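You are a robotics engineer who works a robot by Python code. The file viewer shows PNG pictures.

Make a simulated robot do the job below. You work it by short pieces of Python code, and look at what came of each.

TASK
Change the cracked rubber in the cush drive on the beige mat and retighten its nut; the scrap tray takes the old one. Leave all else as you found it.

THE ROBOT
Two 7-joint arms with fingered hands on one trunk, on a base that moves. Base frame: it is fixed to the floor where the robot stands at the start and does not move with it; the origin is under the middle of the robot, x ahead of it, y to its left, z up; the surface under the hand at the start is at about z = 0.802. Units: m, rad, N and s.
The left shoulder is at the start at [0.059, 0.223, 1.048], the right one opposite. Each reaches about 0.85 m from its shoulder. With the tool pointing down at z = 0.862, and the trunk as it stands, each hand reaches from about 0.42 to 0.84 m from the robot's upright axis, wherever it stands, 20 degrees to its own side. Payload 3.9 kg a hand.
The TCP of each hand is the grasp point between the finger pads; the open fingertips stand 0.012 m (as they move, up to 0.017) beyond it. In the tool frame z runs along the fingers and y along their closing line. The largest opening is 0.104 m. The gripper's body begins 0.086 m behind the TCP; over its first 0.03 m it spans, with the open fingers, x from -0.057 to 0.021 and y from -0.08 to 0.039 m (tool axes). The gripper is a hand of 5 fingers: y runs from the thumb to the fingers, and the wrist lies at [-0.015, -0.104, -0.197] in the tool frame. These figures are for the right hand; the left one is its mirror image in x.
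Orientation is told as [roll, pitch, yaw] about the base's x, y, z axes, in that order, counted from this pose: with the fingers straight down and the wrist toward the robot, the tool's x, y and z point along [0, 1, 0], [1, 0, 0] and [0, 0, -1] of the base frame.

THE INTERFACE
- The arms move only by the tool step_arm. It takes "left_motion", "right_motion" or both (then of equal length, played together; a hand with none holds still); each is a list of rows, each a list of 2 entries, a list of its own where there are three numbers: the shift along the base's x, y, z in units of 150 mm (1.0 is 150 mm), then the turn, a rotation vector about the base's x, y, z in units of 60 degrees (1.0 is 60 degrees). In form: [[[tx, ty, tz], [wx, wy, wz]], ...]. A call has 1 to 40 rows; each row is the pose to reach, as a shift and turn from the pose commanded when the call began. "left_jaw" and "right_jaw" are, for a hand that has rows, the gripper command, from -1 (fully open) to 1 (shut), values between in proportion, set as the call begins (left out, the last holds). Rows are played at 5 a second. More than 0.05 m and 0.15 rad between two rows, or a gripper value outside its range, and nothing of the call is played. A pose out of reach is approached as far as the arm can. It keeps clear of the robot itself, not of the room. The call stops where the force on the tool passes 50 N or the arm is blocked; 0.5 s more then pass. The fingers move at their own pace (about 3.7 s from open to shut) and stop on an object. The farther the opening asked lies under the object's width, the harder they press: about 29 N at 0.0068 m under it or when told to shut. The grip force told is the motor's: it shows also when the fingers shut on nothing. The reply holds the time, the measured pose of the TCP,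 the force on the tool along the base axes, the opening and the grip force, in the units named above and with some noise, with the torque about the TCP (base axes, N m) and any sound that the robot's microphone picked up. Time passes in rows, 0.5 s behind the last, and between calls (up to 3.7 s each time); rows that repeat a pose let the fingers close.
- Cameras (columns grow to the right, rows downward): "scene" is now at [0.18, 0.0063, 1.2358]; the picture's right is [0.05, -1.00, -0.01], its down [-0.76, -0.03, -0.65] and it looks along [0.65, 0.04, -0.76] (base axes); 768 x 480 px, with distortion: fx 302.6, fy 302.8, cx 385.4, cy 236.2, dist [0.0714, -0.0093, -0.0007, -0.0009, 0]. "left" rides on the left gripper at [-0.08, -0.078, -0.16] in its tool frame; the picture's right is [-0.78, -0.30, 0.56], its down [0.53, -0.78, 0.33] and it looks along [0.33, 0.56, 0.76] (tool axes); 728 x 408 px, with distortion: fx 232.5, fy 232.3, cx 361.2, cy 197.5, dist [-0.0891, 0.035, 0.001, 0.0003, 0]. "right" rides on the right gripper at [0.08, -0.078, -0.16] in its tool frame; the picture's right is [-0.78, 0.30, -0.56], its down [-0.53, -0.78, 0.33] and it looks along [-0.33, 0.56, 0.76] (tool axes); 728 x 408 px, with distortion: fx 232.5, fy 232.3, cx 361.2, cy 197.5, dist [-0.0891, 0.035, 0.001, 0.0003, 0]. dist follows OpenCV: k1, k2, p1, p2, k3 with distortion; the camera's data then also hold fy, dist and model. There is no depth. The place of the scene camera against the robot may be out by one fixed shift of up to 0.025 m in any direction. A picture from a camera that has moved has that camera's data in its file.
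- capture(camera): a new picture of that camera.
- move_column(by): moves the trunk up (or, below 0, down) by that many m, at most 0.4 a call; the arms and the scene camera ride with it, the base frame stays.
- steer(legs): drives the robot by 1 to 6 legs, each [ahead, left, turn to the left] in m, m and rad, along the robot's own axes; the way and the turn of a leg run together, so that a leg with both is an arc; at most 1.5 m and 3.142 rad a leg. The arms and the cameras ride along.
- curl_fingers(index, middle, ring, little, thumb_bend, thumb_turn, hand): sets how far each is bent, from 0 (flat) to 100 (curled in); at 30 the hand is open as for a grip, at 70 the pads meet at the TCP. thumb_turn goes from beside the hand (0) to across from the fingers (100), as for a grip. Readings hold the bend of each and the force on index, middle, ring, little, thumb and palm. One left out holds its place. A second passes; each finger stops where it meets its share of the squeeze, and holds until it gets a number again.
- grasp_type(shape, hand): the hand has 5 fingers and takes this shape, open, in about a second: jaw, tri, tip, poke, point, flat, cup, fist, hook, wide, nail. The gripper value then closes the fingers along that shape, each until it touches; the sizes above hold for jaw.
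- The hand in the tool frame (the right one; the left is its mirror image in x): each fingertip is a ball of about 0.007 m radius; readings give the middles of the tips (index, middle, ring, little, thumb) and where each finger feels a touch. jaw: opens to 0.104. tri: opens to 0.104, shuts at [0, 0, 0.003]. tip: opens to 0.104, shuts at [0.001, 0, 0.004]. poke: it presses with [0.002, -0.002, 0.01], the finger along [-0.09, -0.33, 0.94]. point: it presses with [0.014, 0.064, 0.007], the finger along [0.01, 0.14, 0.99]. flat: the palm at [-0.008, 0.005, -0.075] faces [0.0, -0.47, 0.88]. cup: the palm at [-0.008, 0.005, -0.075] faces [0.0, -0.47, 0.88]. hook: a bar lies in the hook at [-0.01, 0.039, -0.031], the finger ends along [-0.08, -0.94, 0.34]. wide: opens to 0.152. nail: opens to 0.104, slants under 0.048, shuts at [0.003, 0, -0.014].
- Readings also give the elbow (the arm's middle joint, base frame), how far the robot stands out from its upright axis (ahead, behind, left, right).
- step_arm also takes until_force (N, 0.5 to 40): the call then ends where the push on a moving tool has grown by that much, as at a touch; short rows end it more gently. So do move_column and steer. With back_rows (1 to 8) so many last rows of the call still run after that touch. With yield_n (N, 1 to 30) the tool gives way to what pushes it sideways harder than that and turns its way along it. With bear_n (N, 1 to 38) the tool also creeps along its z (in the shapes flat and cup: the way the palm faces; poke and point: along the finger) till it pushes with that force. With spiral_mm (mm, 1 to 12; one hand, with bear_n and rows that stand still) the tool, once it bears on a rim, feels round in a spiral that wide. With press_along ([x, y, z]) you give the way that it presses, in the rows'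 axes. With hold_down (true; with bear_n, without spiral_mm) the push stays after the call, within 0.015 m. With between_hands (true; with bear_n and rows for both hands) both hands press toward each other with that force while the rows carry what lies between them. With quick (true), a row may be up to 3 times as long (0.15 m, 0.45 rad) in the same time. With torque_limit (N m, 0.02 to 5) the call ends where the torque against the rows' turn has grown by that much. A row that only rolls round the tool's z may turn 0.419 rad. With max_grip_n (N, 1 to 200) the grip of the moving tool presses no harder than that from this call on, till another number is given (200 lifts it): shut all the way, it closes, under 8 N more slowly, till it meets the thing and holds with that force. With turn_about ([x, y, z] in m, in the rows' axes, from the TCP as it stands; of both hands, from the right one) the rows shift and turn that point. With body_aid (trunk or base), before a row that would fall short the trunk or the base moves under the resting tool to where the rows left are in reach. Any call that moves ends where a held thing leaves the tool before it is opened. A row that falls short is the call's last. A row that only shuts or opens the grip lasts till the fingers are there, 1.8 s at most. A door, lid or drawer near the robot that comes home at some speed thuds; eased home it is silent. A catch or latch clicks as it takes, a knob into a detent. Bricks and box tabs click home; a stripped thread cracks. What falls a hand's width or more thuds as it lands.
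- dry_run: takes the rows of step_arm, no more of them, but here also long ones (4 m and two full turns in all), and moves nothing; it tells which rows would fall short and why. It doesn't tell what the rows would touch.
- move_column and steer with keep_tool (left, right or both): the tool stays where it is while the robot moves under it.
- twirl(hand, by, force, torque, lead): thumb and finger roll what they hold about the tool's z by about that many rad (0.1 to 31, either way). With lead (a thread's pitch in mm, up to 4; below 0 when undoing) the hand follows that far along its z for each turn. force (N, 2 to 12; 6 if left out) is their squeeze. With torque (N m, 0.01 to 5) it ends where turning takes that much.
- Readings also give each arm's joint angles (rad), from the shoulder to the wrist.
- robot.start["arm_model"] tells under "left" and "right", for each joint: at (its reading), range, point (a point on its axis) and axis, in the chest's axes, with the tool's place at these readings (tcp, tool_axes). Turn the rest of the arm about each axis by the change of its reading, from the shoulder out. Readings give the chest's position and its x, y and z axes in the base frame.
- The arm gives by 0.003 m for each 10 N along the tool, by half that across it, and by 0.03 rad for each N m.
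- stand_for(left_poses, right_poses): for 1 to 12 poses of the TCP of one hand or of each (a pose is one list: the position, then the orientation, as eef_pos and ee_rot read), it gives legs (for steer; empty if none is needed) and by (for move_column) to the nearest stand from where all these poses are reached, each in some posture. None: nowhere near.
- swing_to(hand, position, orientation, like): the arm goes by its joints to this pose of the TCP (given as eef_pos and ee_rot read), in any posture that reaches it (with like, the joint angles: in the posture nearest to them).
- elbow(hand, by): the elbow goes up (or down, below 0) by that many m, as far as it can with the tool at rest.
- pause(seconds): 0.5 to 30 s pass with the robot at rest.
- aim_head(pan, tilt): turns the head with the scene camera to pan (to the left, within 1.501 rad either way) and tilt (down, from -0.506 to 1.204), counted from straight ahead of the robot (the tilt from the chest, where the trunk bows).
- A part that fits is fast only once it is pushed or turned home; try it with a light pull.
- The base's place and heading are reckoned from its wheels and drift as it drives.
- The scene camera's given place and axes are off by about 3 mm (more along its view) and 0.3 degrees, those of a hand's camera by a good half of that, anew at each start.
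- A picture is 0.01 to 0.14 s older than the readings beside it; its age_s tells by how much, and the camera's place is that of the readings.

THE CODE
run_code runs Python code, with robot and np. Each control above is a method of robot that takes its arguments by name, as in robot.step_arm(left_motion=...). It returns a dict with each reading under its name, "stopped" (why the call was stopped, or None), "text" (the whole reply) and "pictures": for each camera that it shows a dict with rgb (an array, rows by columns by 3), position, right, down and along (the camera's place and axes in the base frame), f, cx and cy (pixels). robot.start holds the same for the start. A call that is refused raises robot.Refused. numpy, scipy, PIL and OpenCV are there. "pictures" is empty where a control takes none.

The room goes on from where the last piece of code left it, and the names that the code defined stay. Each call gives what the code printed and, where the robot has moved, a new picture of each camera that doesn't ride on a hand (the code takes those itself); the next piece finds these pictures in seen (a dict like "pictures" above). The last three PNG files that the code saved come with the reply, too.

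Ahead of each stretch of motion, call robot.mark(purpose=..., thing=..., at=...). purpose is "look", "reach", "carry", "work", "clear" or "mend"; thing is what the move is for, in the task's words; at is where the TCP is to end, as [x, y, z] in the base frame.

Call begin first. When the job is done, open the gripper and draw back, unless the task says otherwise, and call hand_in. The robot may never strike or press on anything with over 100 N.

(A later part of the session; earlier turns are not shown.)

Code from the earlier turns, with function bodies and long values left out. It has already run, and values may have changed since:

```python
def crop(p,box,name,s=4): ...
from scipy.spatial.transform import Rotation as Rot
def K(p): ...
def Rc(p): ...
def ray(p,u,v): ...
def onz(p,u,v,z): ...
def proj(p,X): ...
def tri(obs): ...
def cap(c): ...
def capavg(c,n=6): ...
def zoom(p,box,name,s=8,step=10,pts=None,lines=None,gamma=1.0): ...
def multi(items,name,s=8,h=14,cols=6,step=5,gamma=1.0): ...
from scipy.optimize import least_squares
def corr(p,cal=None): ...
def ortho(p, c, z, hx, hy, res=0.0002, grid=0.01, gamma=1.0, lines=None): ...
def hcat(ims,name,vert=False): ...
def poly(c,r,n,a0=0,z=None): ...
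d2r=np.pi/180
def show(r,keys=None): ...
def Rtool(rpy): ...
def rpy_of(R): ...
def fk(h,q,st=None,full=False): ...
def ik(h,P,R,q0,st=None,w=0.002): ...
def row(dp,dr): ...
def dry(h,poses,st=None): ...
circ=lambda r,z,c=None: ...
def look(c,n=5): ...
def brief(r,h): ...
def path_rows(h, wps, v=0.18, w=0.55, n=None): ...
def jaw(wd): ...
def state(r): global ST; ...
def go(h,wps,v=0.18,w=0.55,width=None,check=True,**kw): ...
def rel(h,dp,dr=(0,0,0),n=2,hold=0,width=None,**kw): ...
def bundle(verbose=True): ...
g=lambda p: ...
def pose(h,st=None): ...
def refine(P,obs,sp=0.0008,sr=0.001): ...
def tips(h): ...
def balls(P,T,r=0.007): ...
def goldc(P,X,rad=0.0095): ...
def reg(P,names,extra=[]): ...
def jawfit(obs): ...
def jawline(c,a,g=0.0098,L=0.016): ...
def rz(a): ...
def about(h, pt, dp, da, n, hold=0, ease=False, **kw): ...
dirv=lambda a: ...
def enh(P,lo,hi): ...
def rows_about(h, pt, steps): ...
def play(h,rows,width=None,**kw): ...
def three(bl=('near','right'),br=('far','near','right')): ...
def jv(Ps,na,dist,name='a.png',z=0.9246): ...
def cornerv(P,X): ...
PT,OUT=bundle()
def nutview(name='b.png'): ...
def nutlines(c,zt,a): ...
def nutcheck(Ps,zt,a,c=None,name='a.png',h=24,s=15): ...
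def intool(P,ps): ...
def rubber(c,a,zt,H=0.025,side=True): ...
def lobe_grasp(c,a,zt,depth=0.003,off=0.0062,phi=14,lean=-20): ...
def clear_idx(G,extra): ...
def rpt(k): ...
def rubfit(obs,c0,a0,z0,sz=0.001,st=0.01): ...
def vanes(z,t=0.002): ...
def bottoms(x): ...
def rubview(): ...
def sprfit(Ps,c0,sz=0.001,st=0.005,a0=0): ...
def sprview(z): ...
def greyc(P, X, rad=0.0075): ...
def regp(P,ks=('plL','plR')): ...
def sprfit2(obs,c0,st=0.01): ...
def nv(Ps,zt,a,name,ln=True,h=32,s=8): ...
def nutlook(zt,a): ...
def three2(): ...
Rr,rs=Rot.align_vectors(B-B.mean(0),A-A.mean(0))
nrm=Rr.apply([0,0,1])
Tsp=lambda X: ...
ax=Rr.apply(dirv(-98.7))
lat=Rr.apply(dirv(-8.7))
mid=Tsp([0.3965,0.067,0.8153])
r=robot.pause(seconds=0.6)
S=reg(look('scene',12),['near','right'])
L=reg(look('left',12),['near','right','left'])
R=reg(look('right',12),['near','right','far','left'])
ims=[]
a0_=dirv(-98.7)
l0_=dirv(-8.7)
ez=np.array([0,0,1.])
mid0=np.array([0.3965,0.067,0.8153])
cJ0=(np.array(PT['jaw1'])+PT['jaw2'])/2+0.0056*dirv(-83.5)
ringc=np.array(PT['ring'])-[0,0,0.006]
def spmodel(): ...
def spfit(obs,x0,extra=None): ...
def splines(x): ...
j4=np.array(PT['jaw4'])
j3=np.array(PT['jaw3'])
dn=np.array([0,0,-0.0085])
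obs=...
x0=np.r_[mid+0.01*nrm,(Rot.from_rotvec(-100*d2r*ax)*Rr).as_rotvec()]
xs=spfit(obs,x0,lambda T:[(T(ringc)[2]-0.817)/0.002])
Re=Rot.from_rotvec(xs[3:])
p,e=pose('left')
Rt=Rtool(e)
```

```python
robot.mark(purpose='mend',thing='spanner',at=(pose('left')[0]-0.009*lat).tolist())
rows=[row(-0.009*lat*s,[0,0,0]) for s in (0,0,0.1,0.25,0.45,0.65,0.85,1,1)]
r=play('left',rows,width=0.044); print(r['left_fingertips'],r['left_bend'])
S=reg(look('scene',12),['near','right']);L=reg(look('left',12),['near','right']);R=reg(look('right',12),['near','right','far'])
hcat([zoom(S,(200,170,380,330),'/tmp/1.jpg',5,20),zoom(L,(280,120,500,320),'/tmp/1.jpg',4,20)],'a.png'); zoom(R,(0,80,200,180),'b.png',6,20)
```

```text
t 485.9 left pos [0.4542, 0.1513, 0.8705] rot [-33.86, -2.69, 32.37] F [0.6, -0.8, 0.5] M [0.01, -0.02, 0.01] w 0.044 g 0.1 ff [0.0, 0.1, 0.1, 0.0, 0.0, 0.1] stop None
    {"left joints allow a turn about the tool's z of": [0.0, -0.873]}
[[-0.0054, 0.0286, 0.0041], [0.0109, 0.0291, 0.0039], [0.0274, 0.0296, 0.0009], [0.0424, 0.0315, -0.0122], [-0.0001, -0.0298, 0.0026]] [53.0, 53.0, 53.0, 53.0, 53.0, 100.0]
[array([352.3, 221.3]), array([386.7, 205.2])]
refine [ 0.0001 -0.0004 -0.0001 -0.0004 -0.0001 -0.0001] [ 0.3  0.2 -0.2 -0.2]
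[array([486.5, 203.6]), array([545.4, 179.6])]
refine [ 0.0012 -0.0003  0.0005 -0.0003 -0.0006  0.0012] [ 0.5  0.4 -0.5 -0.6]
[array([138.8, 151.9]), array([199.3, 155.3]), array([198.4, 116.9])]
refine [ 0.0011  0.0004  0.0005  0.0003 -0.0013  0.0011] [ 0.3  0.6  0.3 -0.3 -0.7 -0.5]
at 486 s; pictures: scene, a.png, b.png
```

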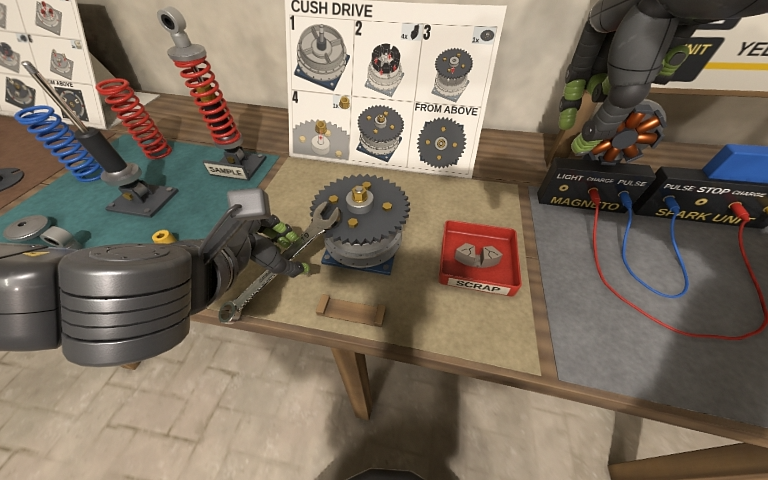

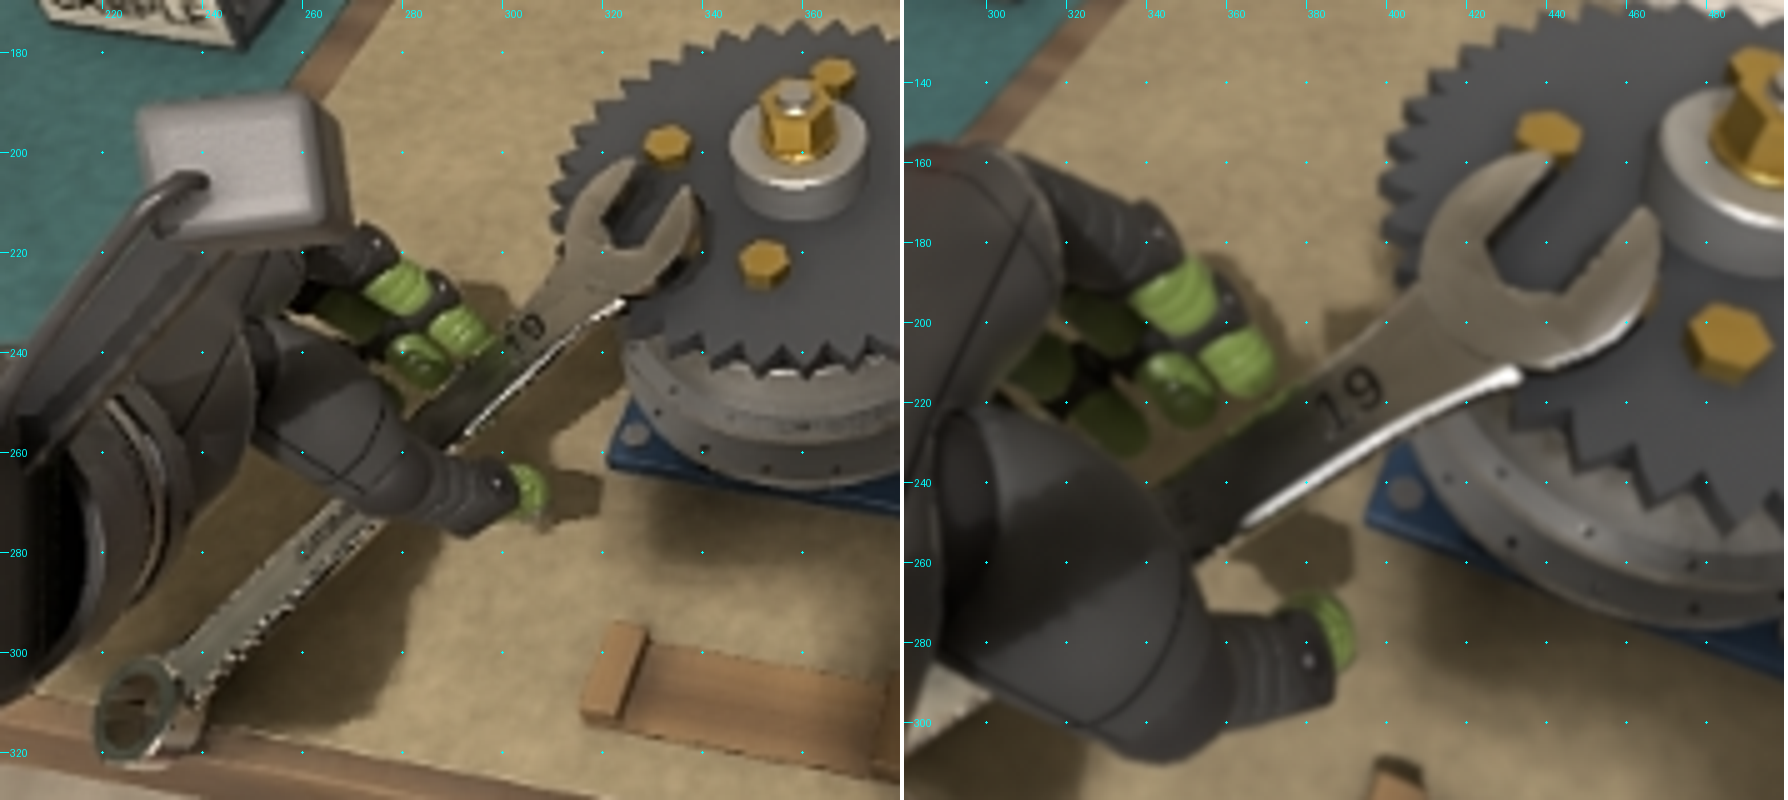

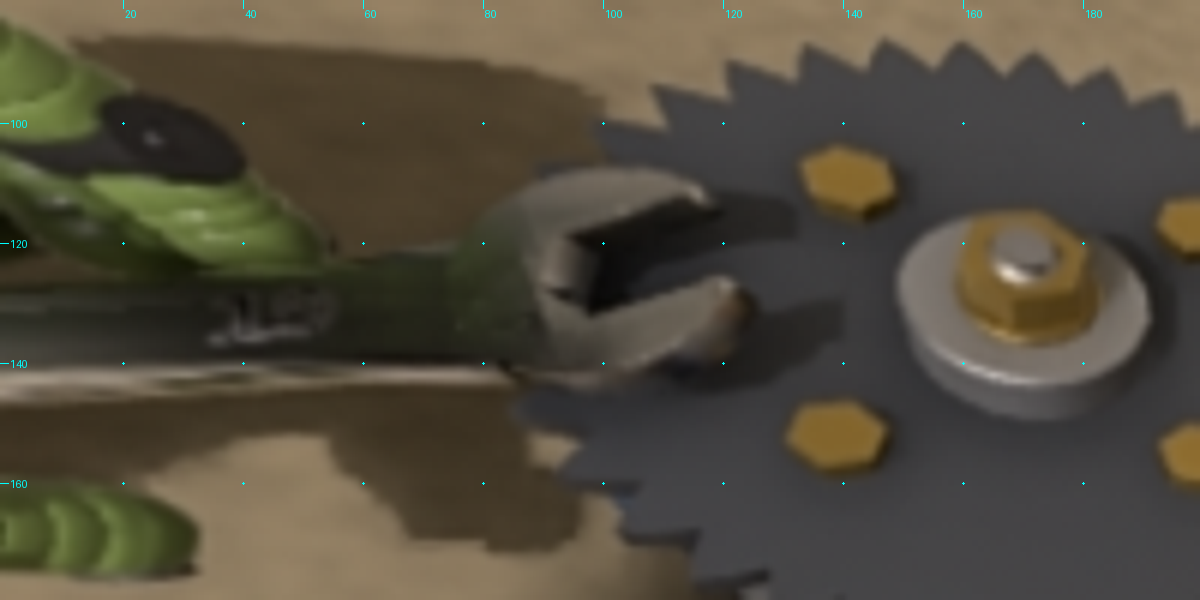

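```python
S=reg(look('scene',12),['near','right']);L=reg(look('left',12),['near','right']);R=reg(look('right',12),['near','right','far','left'])
ims=[]
for P,h,(u,v) in ((S,24,(320,220)),(L,42,(426,192)),(R,46,(82,126))):
    ims.append(zoom(P,(u-h,v-h,u+h,v+h),'/tmp/1.jpg',int(340/h),5,gamma=0.7))
hcat(ims,'a.png')
hcat([zoom(S,(208,288,252,332),'/tmp/1.jpg',14,5,gamma=0.7),zoom(L,(410,150,475,210),'/tmp/1.jpg',10,5,gamma=0.7),zoom(R,(80,100,135,150),'/tmp/1.jpg',12,5,gamma=0.7)],'b.png')
```

```text
[array([352.3, 221.3]), array([386.7, 205.2])]
refine [ 0.0001 -0.0004 -0.0001 -0.0004 -0.0001 -0.0001] [ 0.3  0.2 -0.2 -0.2]
[array([486.5, 203.6]), array([545.4, 179.6])]
refine [ 0.0012 -0.0003  0.0005 -0.0003 -0.0006  0.0012] [ 0.5  0.4 -0.5 -0.6]
[array([138.8, 151.9]), array([199.3, 155.3]), array([198.4, 116.9]), array([140.7, 109.1])]
refine [ 0.0008  0.0004  0.0007  0.0003 -0.0012  0.0019] [ 0.7  0.4  0.5 -0.5 -0.5 -0.6 -0.7  0.3]
at 486 s; pictures: a.png, b.png
```

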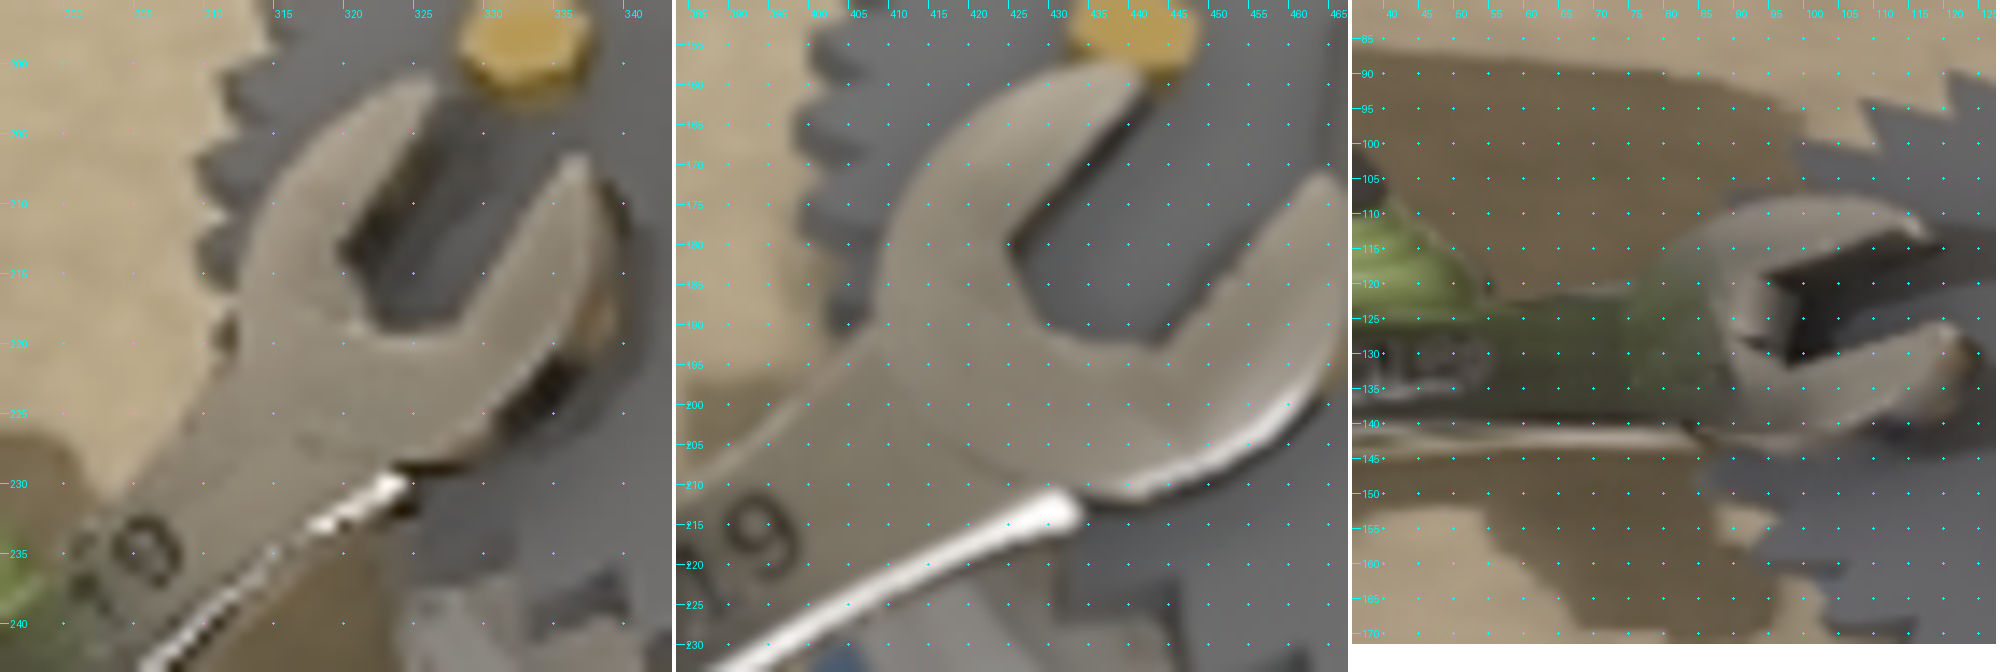

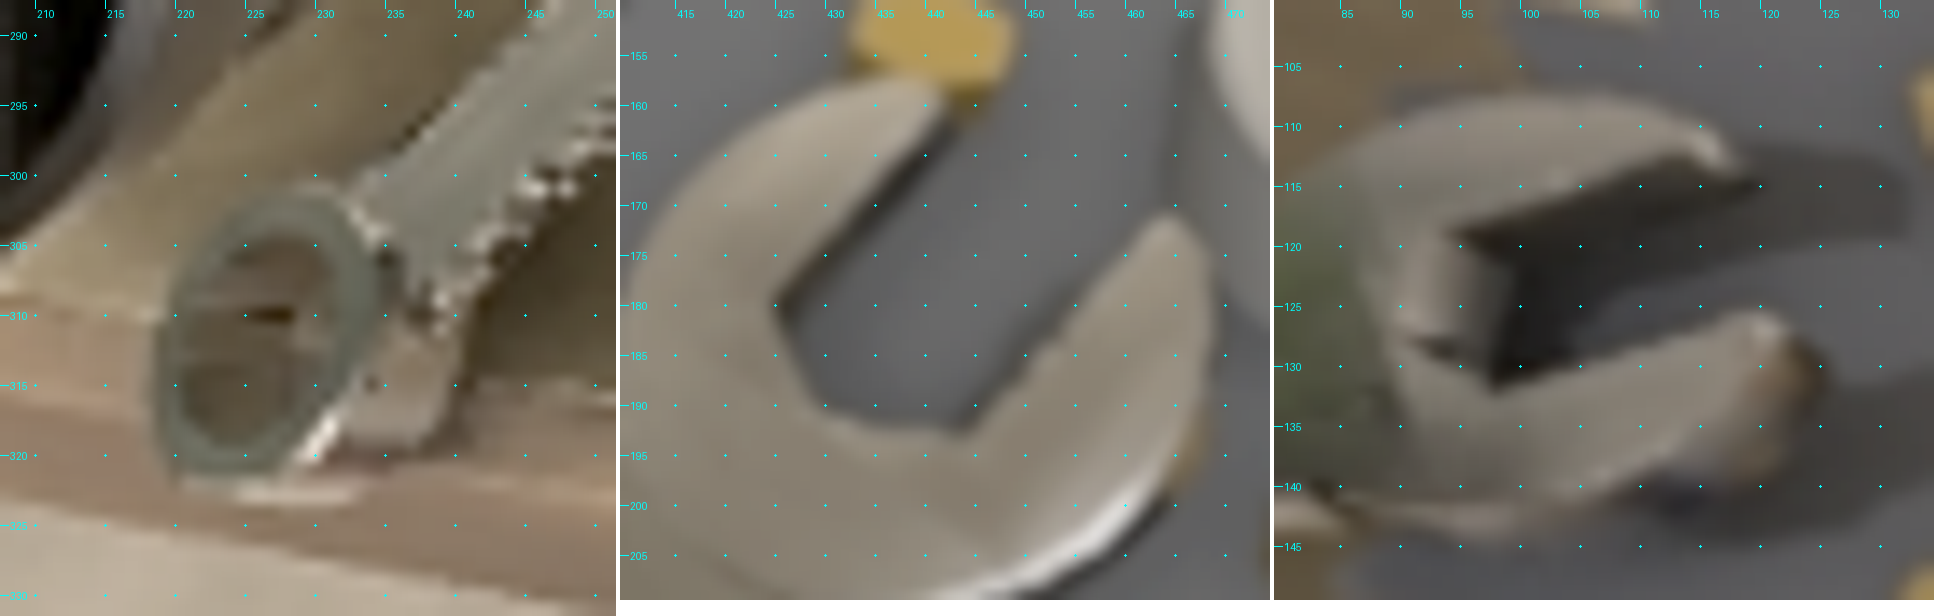

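```python
keys=['jaw1','jaw2','jaw3','jaw4','ring','nine']
A=np.array([PT[k] for k in keys])
sets=[np.array([[0.511,0.1174,0.931],[0.5059,0.0997,0.9303],[0.5309,0.1107,0.9325],[0.5263,0.0929,0.932],[0.3442,0.2157,0.9244],[0.4769,0.1285,0.9300]]),
np.array([[0.4997,0.0777,0.9277],[0.4864,0.0633,0.9296],[0.5159,0.0642,0.9274],[0.5034,0.0495,0.9284],[0.3856,0.2342,0.9250],[0.4725,0.1018,0.9277]]),
np.array([[0.5039,0.0974,0.9248],[0.4905,0.085,0.9255],[0.517,0.0869,0.9355],[0.5036,0.0737,0.9369],[0.4135,0.2355,0.819],[0.4811,0.1186,0.9052]])]
al=[A]
for B in sets:
    Q,_=Rot.align_vectors(A-A.mean(0),B-B.mean(0)); al.append(Q.apply(B-B.mean(0))+A.mean(0))
Am=np.mean(al[1:],0); print((np.array(al)-Am).round(4)*1000); print(Am.round(4)); SP=dict(zip(keys,Am))
ob={'jaw1':[(S,319.2,213.2),(L,424.3,179.6),(R,93.2,119.0)],'jaw2':[(S,328.2,219.0),(L,444.2,193.2),(R,97.7,132.5)],'jaw3':[(S,327.0,201.8),(L,442.5,159.2),(R,115.0,112.0)],'jaw4':[(S,336.0,206.4),(L,463.6,170.3),(R,119.6,125.2)],'ring':[(S,225.8,311.6)],'nine':[(S,305.2,233.9),(L,393.0,214.6)]}
obs=[(SP[k],*o) for k in ob for o in ob[k]]
xs=spfit(obs,np.r_[mid,Rr.as_rotvec()],lambda T:[(T(SP['ring'])[2]-0.8175)/0.001])
Re=Rot.from_rotvec(xs[3:]); p,e=pose('left'); Rt=Rtool(e)
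print('in tool: mid',(Rt.T@(xs[:3]-p)).round(4),'axis',(Rt.T@Re.apply(a0_)).round(3),'normal',(Rt.T@Re.apply(ez)).round(3))
print('nine in tool',Rt.T@(tri(ob['nine'])[0]-p), 'hand',(Re*Rot.from_euler('z',-8.7,degrees=True)).as_euler('xyz',degrees=True))
hcat([zoom(S,(200,170,380,330),'/tmp/1.jpg',5,20,lines=splines(xs)),zoom(L,(280,120,500,320),'/tmp/1.jpg',4,20,lines=splines(xs),pts=tips('left'))],'a.png'); zoom(R,(0,80,200,180),'b.png',6,20,lines=splines(xs),pts=tips('left'))
```

```text
[[[-0.1  0.3  0.4]
  [ 0.2 -0.   0.9]
  [ 0.2  0.2  0.4]
  [-0.7  0.2  0.6]
  [-0.3 -0.7  0.7]
  [ 0.9  0.  -3. ]]

 [[ 0.1  0.6 -0.3]
  [ 0.5 -0.2 -0.3]
  [-0.5  0.2  0.1]
  [ 0.  -0.5  0.4]
  [ 0.  -0.2  0. ]
  [-0.1  0.1  0.1]]

 [[ 0.2  0.2  0.3]
  [-0.7  0.3  0.5]
  [ 0.5 -0.1 -0. ]
  [-0.  -0.1 -0.5]
  [-0.  -0.5 -0.1]
  [ 0.1  0.2 -0.1]]

 [[-0.3 -0.9 -0. ]
  [ 0.2 -0.  -0.2]
  [ 0.1 -0.  -0.1]
  [ 0.   0.6  0.2]
  [ 0.   0.7  0. ]
  [-0.  -0.4 -0. ]]]
[[ 0.3909 -0.0244  0.82  ]
 [ 0.3722 -0.0261  0.8199]
 [ 0.3936 -0.0449  0.8197]
 [ 0.3749 -0.0473  0.8195]
 [ 0.4124  0.1689  0.8243]
 [ 0.3872  0.0117  0.8209]]
mid [0.4404 0.1706 0.8618] heading -51.965429520680324 slope 30.1920465309967 normal [-0.304  0.4    0.864] [ 0.5  0.5  0.5  0.   0.  -0.3 -0.4 -0.2 -0.2  0.  -0.1 -0.   0.4  0.
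 -0.1 -0.5 -0.1 -0.2 -0.  -0.1 -0.   0.   0.4 -0.2  0.4 -0.4  0.1  0.5
 -0.6  0.8  0.3]
in tool: mid [ 0.0241 -0.0008 -0.0062] axis [-0.992  0.109  0.065] normal [-0.066 -0.002 -0.998]
nine in tool [-0.03291529  0.00400486 -0.00951068] hand [-30.1926369    0.34098509  37.83617304]
at 486 s; pictures: a.png, b.png
```

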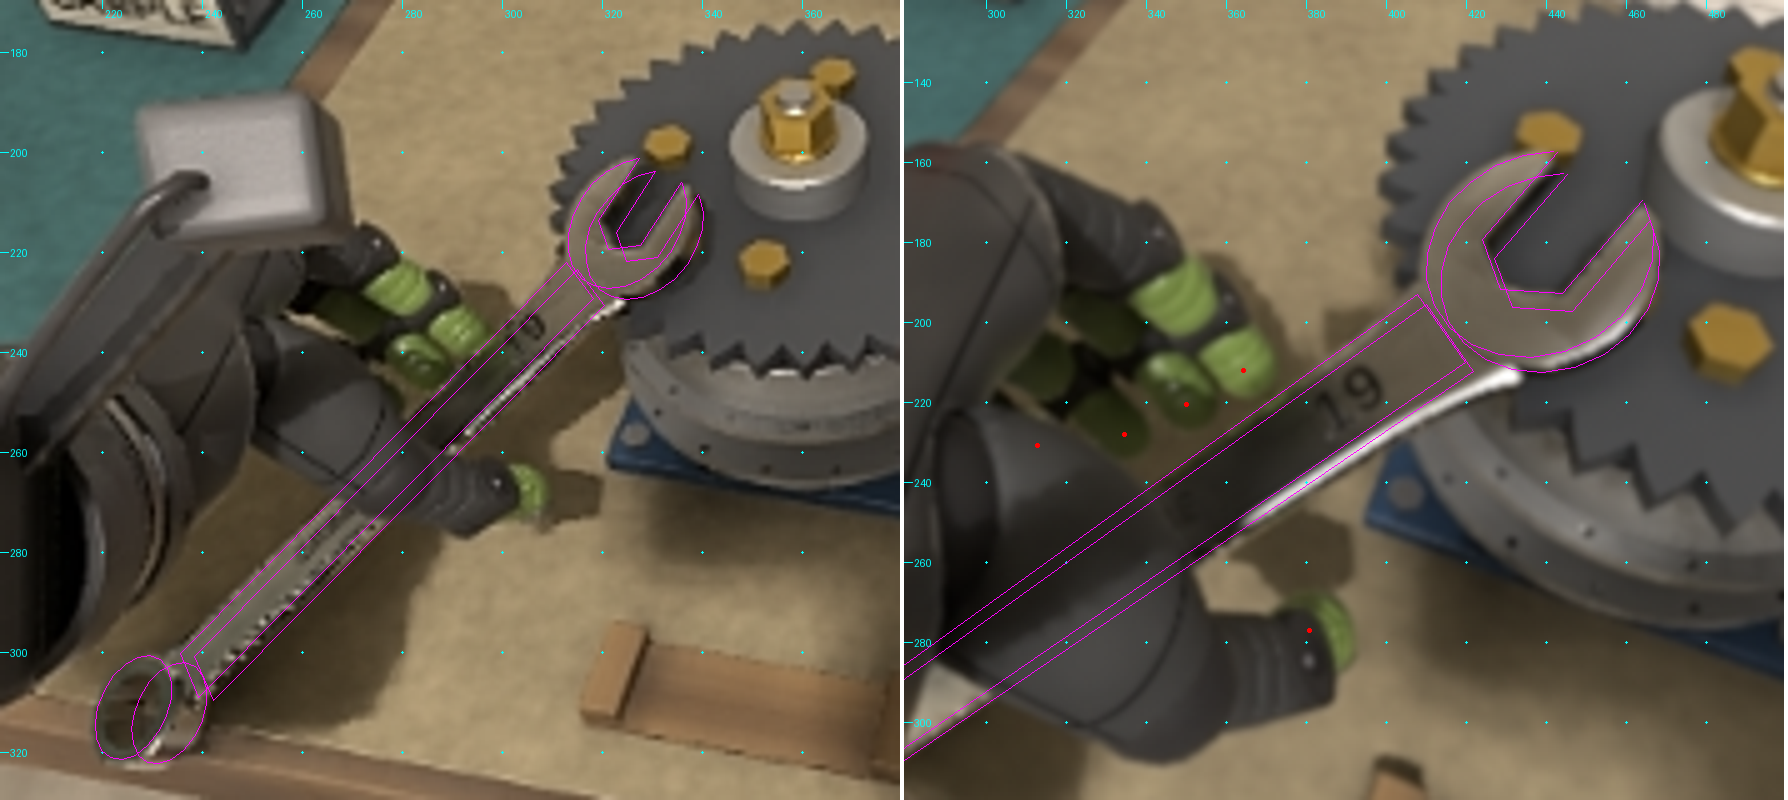

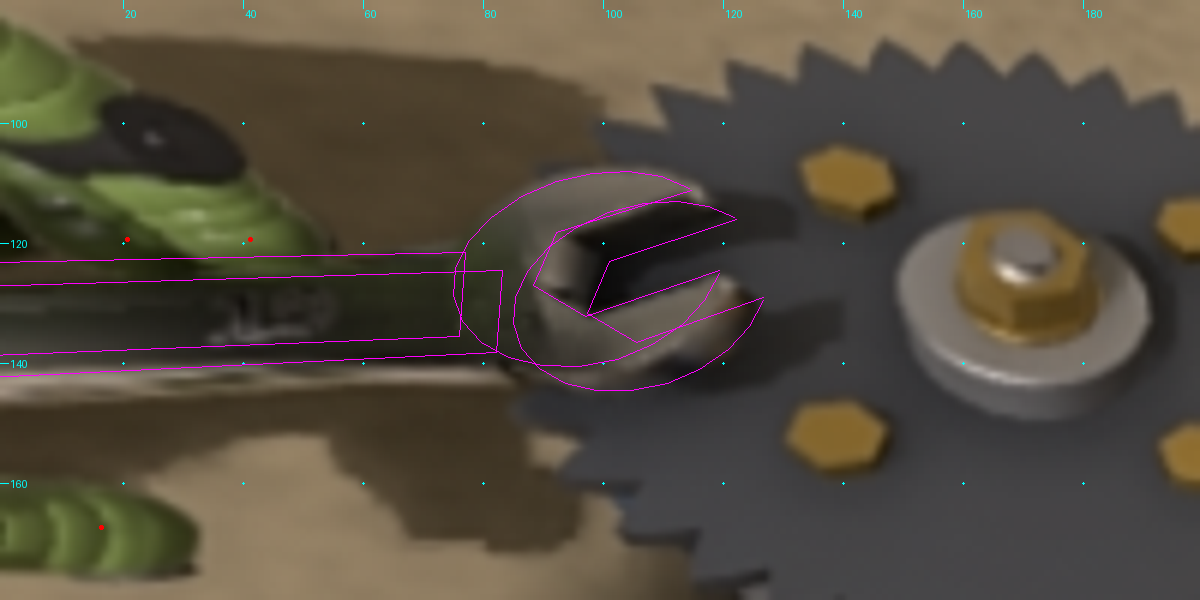

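```python
ax=Re.apply(a0_); lat=Re.apply(l0_); nrm=Re.apply(ez); M=xs[:3]+0.0019*nrm-0.0007*lat
for s_,rl in ((0.090,-35.5),(0.088,-34.5),(0.084,-34),(0.080,-34)):
    gp=M+(0.0987-s_)*ax+0.0034*nrm
    print(s_,gp.round(4),dry('left',[[*gp,rl,0.0,37.8]])['text'][:330])
```

```text
0.09 [0.4429 0.1664 0.8708] left hand would fall short: row 1 (row 1: joint 4 at its end (1 is at the shoulder); short by 0.015 m and 0.087 rad; the last pose is in reach with the trunk moved by 0.05 m; with body_aid the robot looks for a place from which the rows are in reach)
left fingertips at the last pose, as now bent (base frame): [[0.47, 0.179, 0.87
0.088 [0.444  0.165  0.8718] left hand would fall short: row 1 (row 1: joint 4 at its end (1 is at the shoulder); short by 0.013 m and 0.07 rad; the last pose is in reach with the trunk moved by 0.05 m; with body_aid the robot looks for a place from which the rows are in reach)
left fingertips at the last pose, as now bent (base frame): [[0.471, 0.177, 0.87
0.084 [0.4461 0.1623 0.8738] left hand would fall short: row 1 (row 1: joint 4 at its end (1 is at the shoulder); short by 0.008 m and 0.052 rad; the last pose is in reach with the trunk moved by 0.05 m; with body_aid the robot looks for a place from which the rows are in reach)
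left fingertips at the last pose, as now bent (base frame): [[0.474, 0.175, 0.8
0.08 [0.4482 0.1596 0.8758] every row is in reach
left fingertips at the last pose, as now bent (base frame): [[0.476, 0.172, 0.876], [0.467, 0.183, 0.866], [0.458, 0.196, 0.859], [0.448, 0.212, 0.862], [0.426, 0.14, 0.873]]
at 486 s; pictures: scene
```

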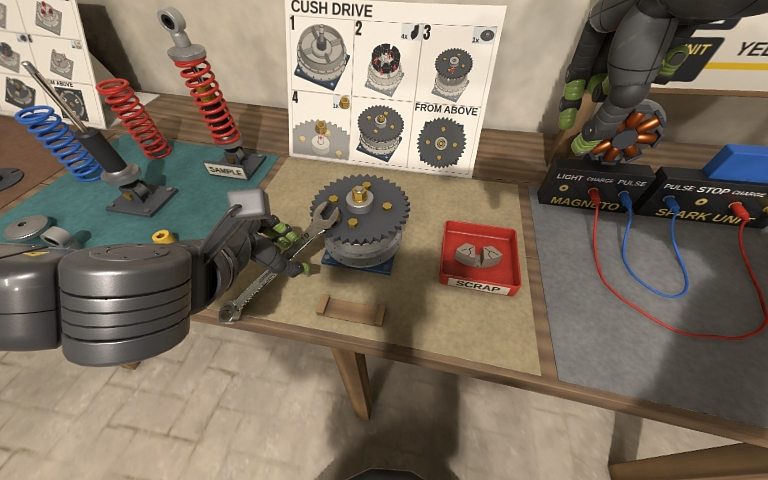

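```python
gp=M+(0.0987-0.091)*ax+0.0034*nrm; eh=[-35,0,37.8]
robot.mark(purpose='mend',thing='spanner',at=gp.tolist())
r=robot.move_column(by=0.06,keep_tool='both'); brief(r,'left'); state(r)
r=go('left',[[*gp,*eh]],v=0.03,w=0.2,width=0.034)
print(r['left_fingertips'],r['left_joint angles'])
S=reg(look('scene',8),['near','right']);L=reg(look('left',8),['near','right']);R=reg(look('right',8),['near','right','far','left'])
T=tips('left'); print(((T-M)@np.array([ax,lat,nrm]).T).round(4))
hcat([zoom(S,(200,190,380,350),'/tmp/1.jpg',5,20,lines=splines(xs)[:2],pts=T),zoom(L,(280,120,500,320),'/tmp/1.jpg',4,20,lines=splines(xs)[:2],pts=T)],'a.png'); zoom(R,(0,80,200,180),'b.png',6,20,lines=splines(xs)[:2],pts=T)
```

```text
t 487.6 left pos [0.4544, 0.1524, 0.8692] rot [-33.86, -2.69, 32.37] F [-0.1, 0.1, 0.4] M [-0.01, 0.03, 0.0] w 0.044 g 0.0 ff [0.0, 0.0, 0.1, 0.1, 0.1, 0.1] stop None
t 488.9 left pos [0.4426, 0.1675, 0.8714] rot [-34.95, 0.17, 37.87] F [0.1, 0.0, 0.1] M [-0.01, 0.0, 0.03] w 0.0334 g 0.1 ff [0.0, 0.0, 0.0, 0.1, 0.0, 0.0] stop None
    {"left joints allow a turn about the tool's z of": [1.396, -1.047]}
[[-0.0061, 0.0245, 0.0039], [0.0116, 0.0228, 0.0039], [0.0282, 0.0246, -0.0006], [0.0422, 0.0268, -0.0126], [-0.0005, -0.025, 0.0031]] [1.723, 0.99, -2.018, 2.417, 0.396, -1.311, 2.59]
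[array([357.9, 259.3]), array([387.1, 245. ])]
refine [ 0.0001 -0.0004 -0.0001 -0.0005 -0.     -0.0002] [ 0.3  0.2 -0.2 -0.2]
[array([512.5, 211.6]), array([573.9, 193.3])]
refine [ 0.0013  0.0003  0.      0.0001 -0.0004  0.0015] [ 0.5  0.5 -0.5 -0.6]
[array([138.9, 151.7]), array([199.3, 155.1]), array([198.5, 116.7]), array([140.8, 108.9])]
refine [ 0.0008  0.0003  0.0007  0.0002 -0.0012  0.0019] [ 0.7  0.4  0.6 -0.5 -0.5 -0.5 -0.8  0.3]
[[ 0.0146  0.0239  0.0013]
 [-0.0031  0.0222 -0.0002]
 [-0.02    0.024   0.0029]
 [-0.0349  0.0262  0.0138]
 [ 0.0089 -0.0256  0.0015]]
at 489 s; pictures: scene, a.png, b.png
```

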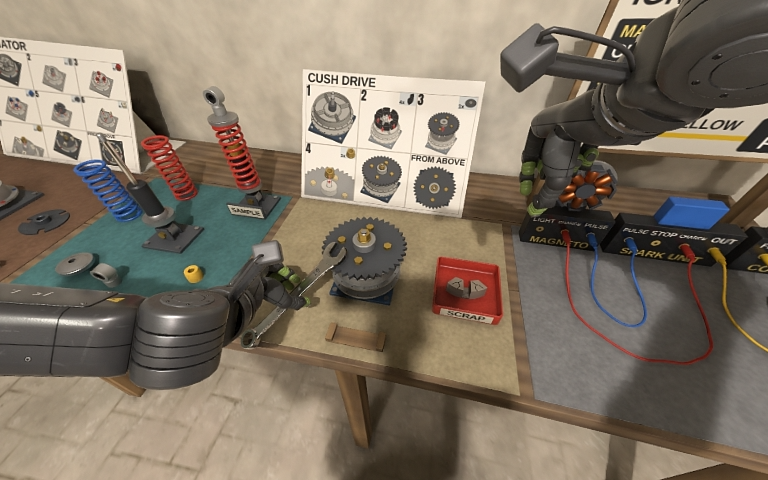

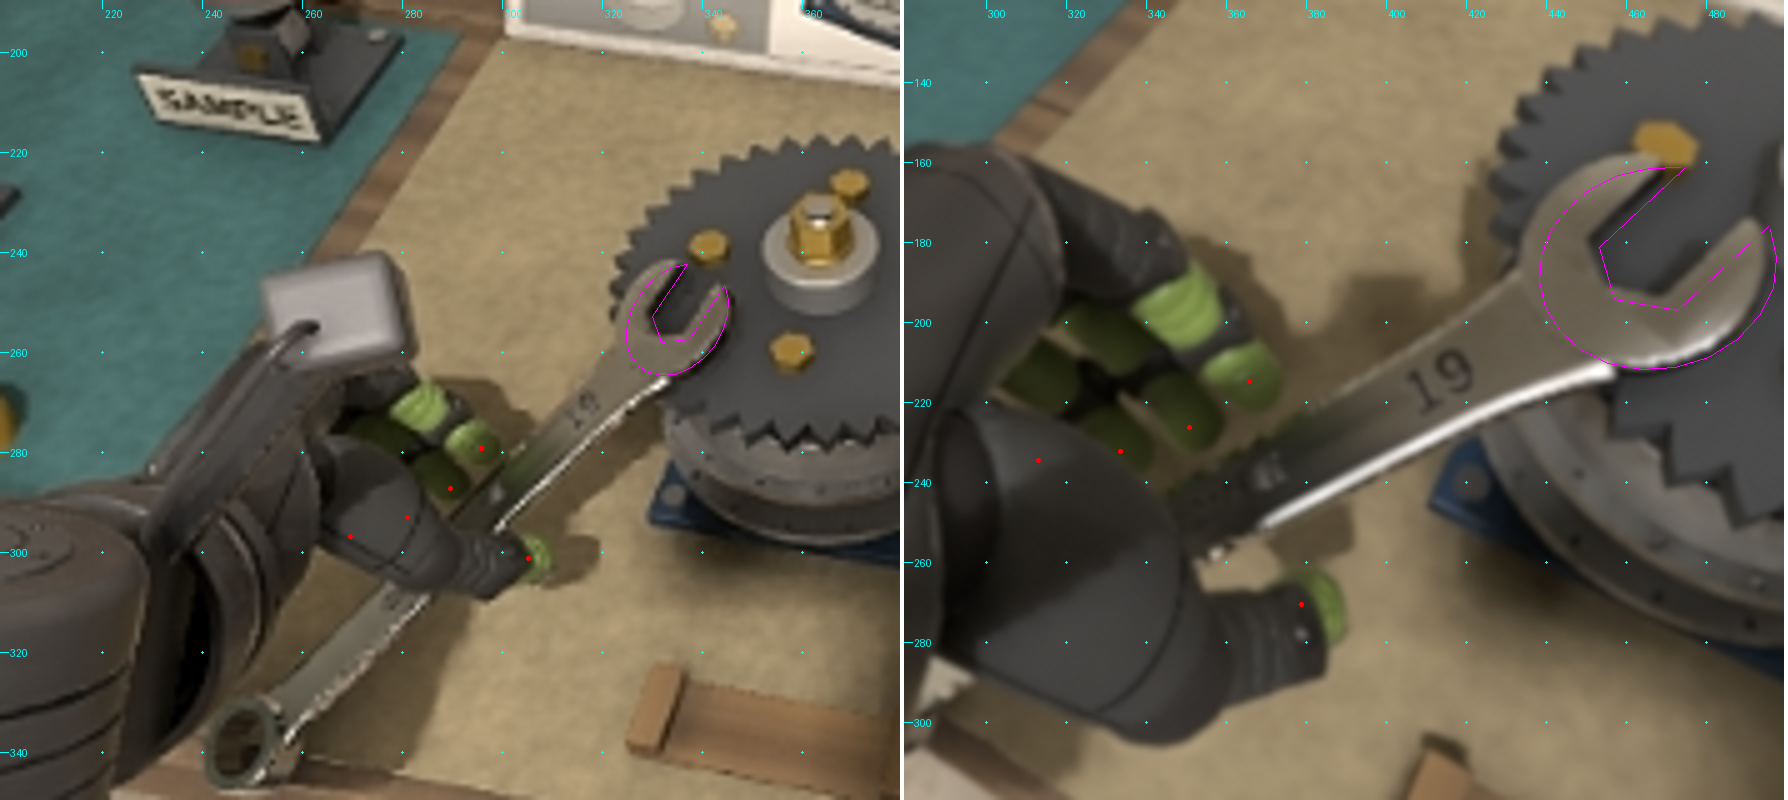

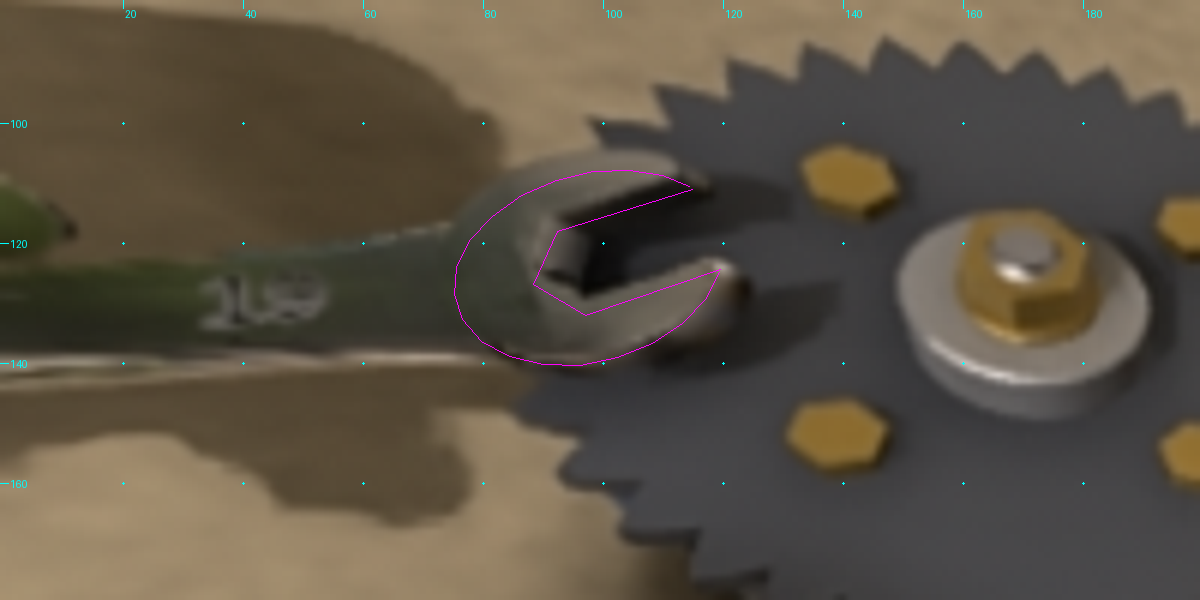

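```python
S=reg(look('scene',14),['near','right','left']);L=reg(look('left',12),['near','right']);R=reg(look('right',12),['near','right','far','left'])
hcat([zoom(S,(308,235,353,280),'/tmp/1.jpg',14,5,gamma=0.7),zoom(L,(400,150,500,230),'/tmp/1.jpg',8,5,gamma=0.7),zoom(R,(80,98,130,148),'/tmp/1.jpg',11,5,gamma=0.7)],'a.png')
zoom(S,(230,315,275,355),'b.png',14,5,gamma=0.7)
```

```text
[array([357.8, 259.3]), array([387.1, 245. ]), array([341.2, 238.5])]
refine [-0.0001 -0.0004 -0.0002 -0.0006  0.0003  0.0001] [ 0.4 -0.  -0.1 -0.4 -0.2  0.4]
[array([512.5, 211.6]), array([573.9, 193.3])]
refine [ 0.0013  0.0003  0.      0.0001 -0.0004  0.0015] [ 0.5  0.5 -0.5 -0.6]
[array([138.9, 151.7]), array([199.3, 155.1]), array([198.5, 116.8]), array([140.8, 109. ])]
refine [ 0.0008  0.0003  0.0007  0.0002 -0.0012  0.0019] [ 0.7  0.4  0.6 -0.5 -0.5 -0.6 -0.8  0.3]
at 489 s; pictures: a.png, b.png
```

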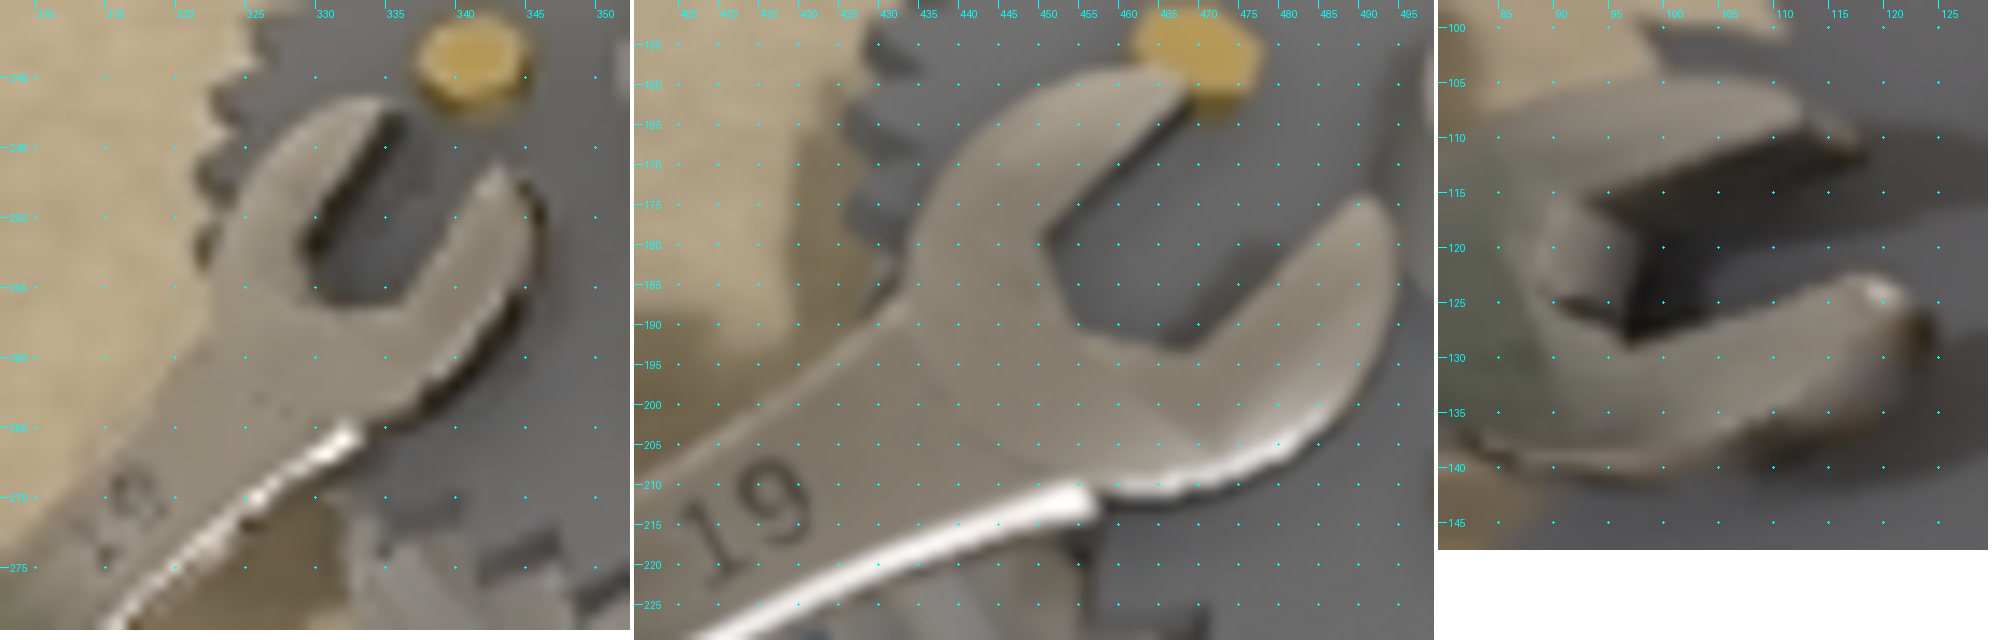

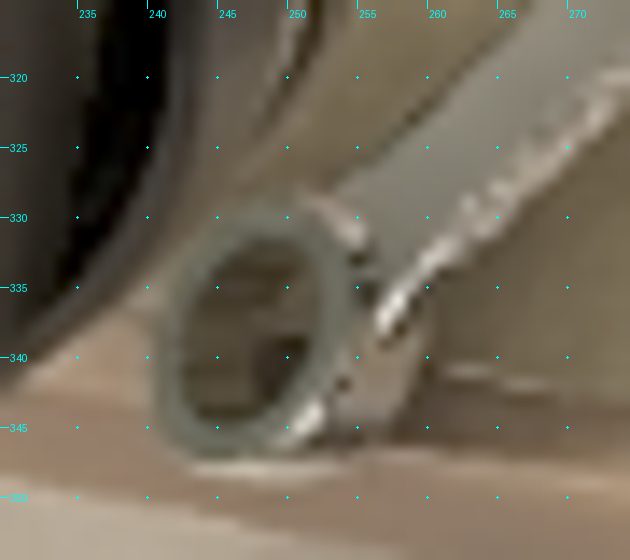

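```python
ob={'jaw1':[(S,328.5,251.8),(L,449.8,179.0),(R,92.0,116.0)],'jaw2':[(S,336.2,256.4),(L,469.2,193.6),(R,97.0,129.3)],'jaw3':[(S,335.2,241.7),(L,469.3,160.0),(R,113.0,108.6)],'jaw4':[(S,342.7,245.7),(L,490.2,173.3),(R,118.0,122.2)],'ring':[(S,247.4,338.0)],'nine':[(S,316.6,269.7),(L,416.4,210.2)]}
obs=[(SP[k],*o) for k in ob for o in ob[k]]
xs=spfit(obs,xs,lambda T:[(T(SP['ring'])[2]-0.8175)/0.001])
Re=Rot.from_rotvec(xs[3:]); p,e=pose('left'); Rt=Rtool(e)
ax=Re.apply(a0_); lat=Re.apply(l0_); nrm=Re.apply(ez); M=xs[:3]+0.0019*nrm-0.0007*lat
print('in tool: M',(Rt.T@(M-p)).round(4),'axis',(Rt.T@ax).round(3),'normal',(Rt.T@nrm).round(3))
T=tips('left'); print(((T-M)@np.array([ax,lat,nrm]).T).round(4))
Lraw=look('left',1); print('camera shift by reg',L['position']-Lraw['position'], 'tips px',proj(L,T)[[0,1,4]].round(1),proj(Lraw,T)[[0,1,4]].round(1))
hcat([zoom(S,(270,260,330,320),'/tmp/1.jpg',12,10,pts=T,gamma=0.7),zoom(Lraw,(320,190,410,290),'/tmp/1.jpg',8,10,pts=T,gamma=0.7)],'a.png')
```

```text
mid [0.4412 0.1725 0.8616] heading -50.687064728889915 slope 30.21006200126421 normal [-0.311  0.396  0.864] [ 0.5  0.   0.5 -0.1 -0.4 -0.3 -0.2 -0.1 -0.3  0.3 -0.4  0.1  0.2  0.
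  0.2 -0.2  0.2 -0.   0.2 -0.1  0.  -0.1  0.9 -0.5  0.2 -0.1  0.2 -0.1
 -0.9  0.8  0. ]
in tool: M [0.0095 0.0023 0.0035] axis [-0.996  0.02   0.082] normal [-0.083 -0.005 -0.997]
[[ 0.016   0.0218  0.0008]
 [-0.0017  0.0205 -0.0007]
 [-0.0185  0.0226  0.0024]
 [-0.0334  0.0252  0.0132]
 [ 0.0094 -0.0275  0.0014]]
camera shift by reg [0.00134846 0.00030715 0.00002303] tips px [[365.8 215. ]
 [350.9 226.4]
 [379.  270.7]] [[365.8 213.5]
 [351.  225. ]
 [379.  268.9]]
at 489 s; pictures: a.png
```

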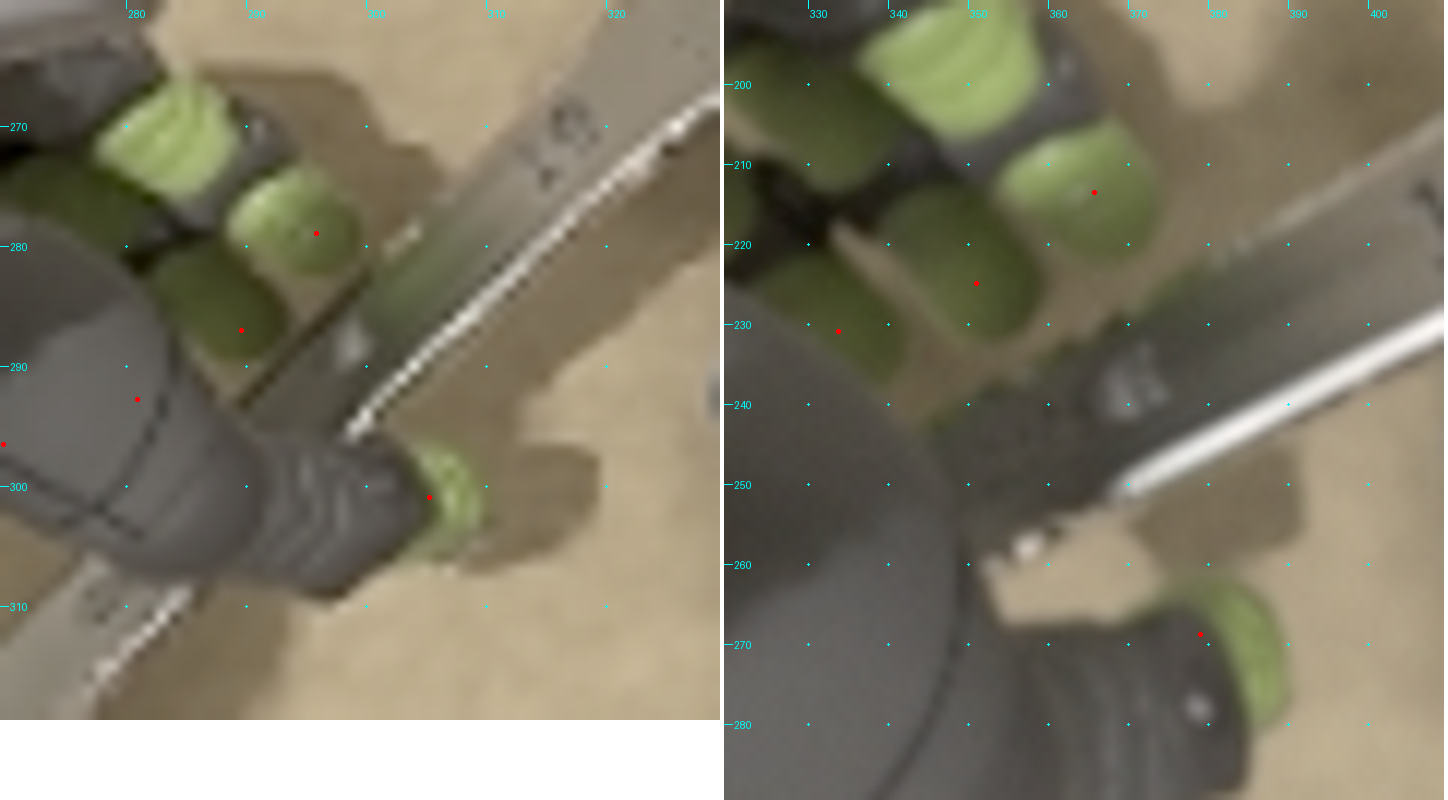

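```python
rw=row(0.002*lat-0.0004*nrm,[0,0,0])
r=play('left',[rw]*6,width=0,max_grip_n=7.5); print(r['left_fingertips'],r['left_bend'])
S,L=look('scene',8),look('left',8)
hcat([zoom(S,(220,210,380,360),'/tmp/1.jpg',5,20,lines=splines(xs)[:2]),zoom(L,(300,120,520,320),'/tmp/1.jpg',4,20,lines=splines(xs)[:2])],'a.png')
```

```text
t 490.6 left pos [0.445, 0.1688, 0.8711] rot [-34.95, 0.06, 37.87] F [-0.5, 1.2, 0.2] M [0.01, 0.01, -0.03] w 0.0151 g 7.5 ff [3.9, 2.3, 1.3, 0.0, 7.6, 0.1] stop None
    {'left_mean force': [-0.15, 0.02, 0.01], 'left_touch': [[-0.007, 0.0108, 0.0037], [0.0104, 0.0104, 0.004], [0.0273, 0.0085, 0.0011], None, [-0.0002, -0.0089, 0.0029]], 'right_mean force': [0.04, -0.02, 0.07], "left joints allow a turn about the tool's z of": [1.396, -1.047]}
[[-0.0059, 0.0163, 0.0037], [0.0101, 0.0152, 0.0038], [0.0271, 0.0141, -0.0003], [0.0427, 0.012, -0.0115], [0.0006, -0.0147, 0.0032]] [63.0, 64.0, 65.0, 68.0, 65.0, 100.0]
at 491 s; pictures: scene, a.png
```

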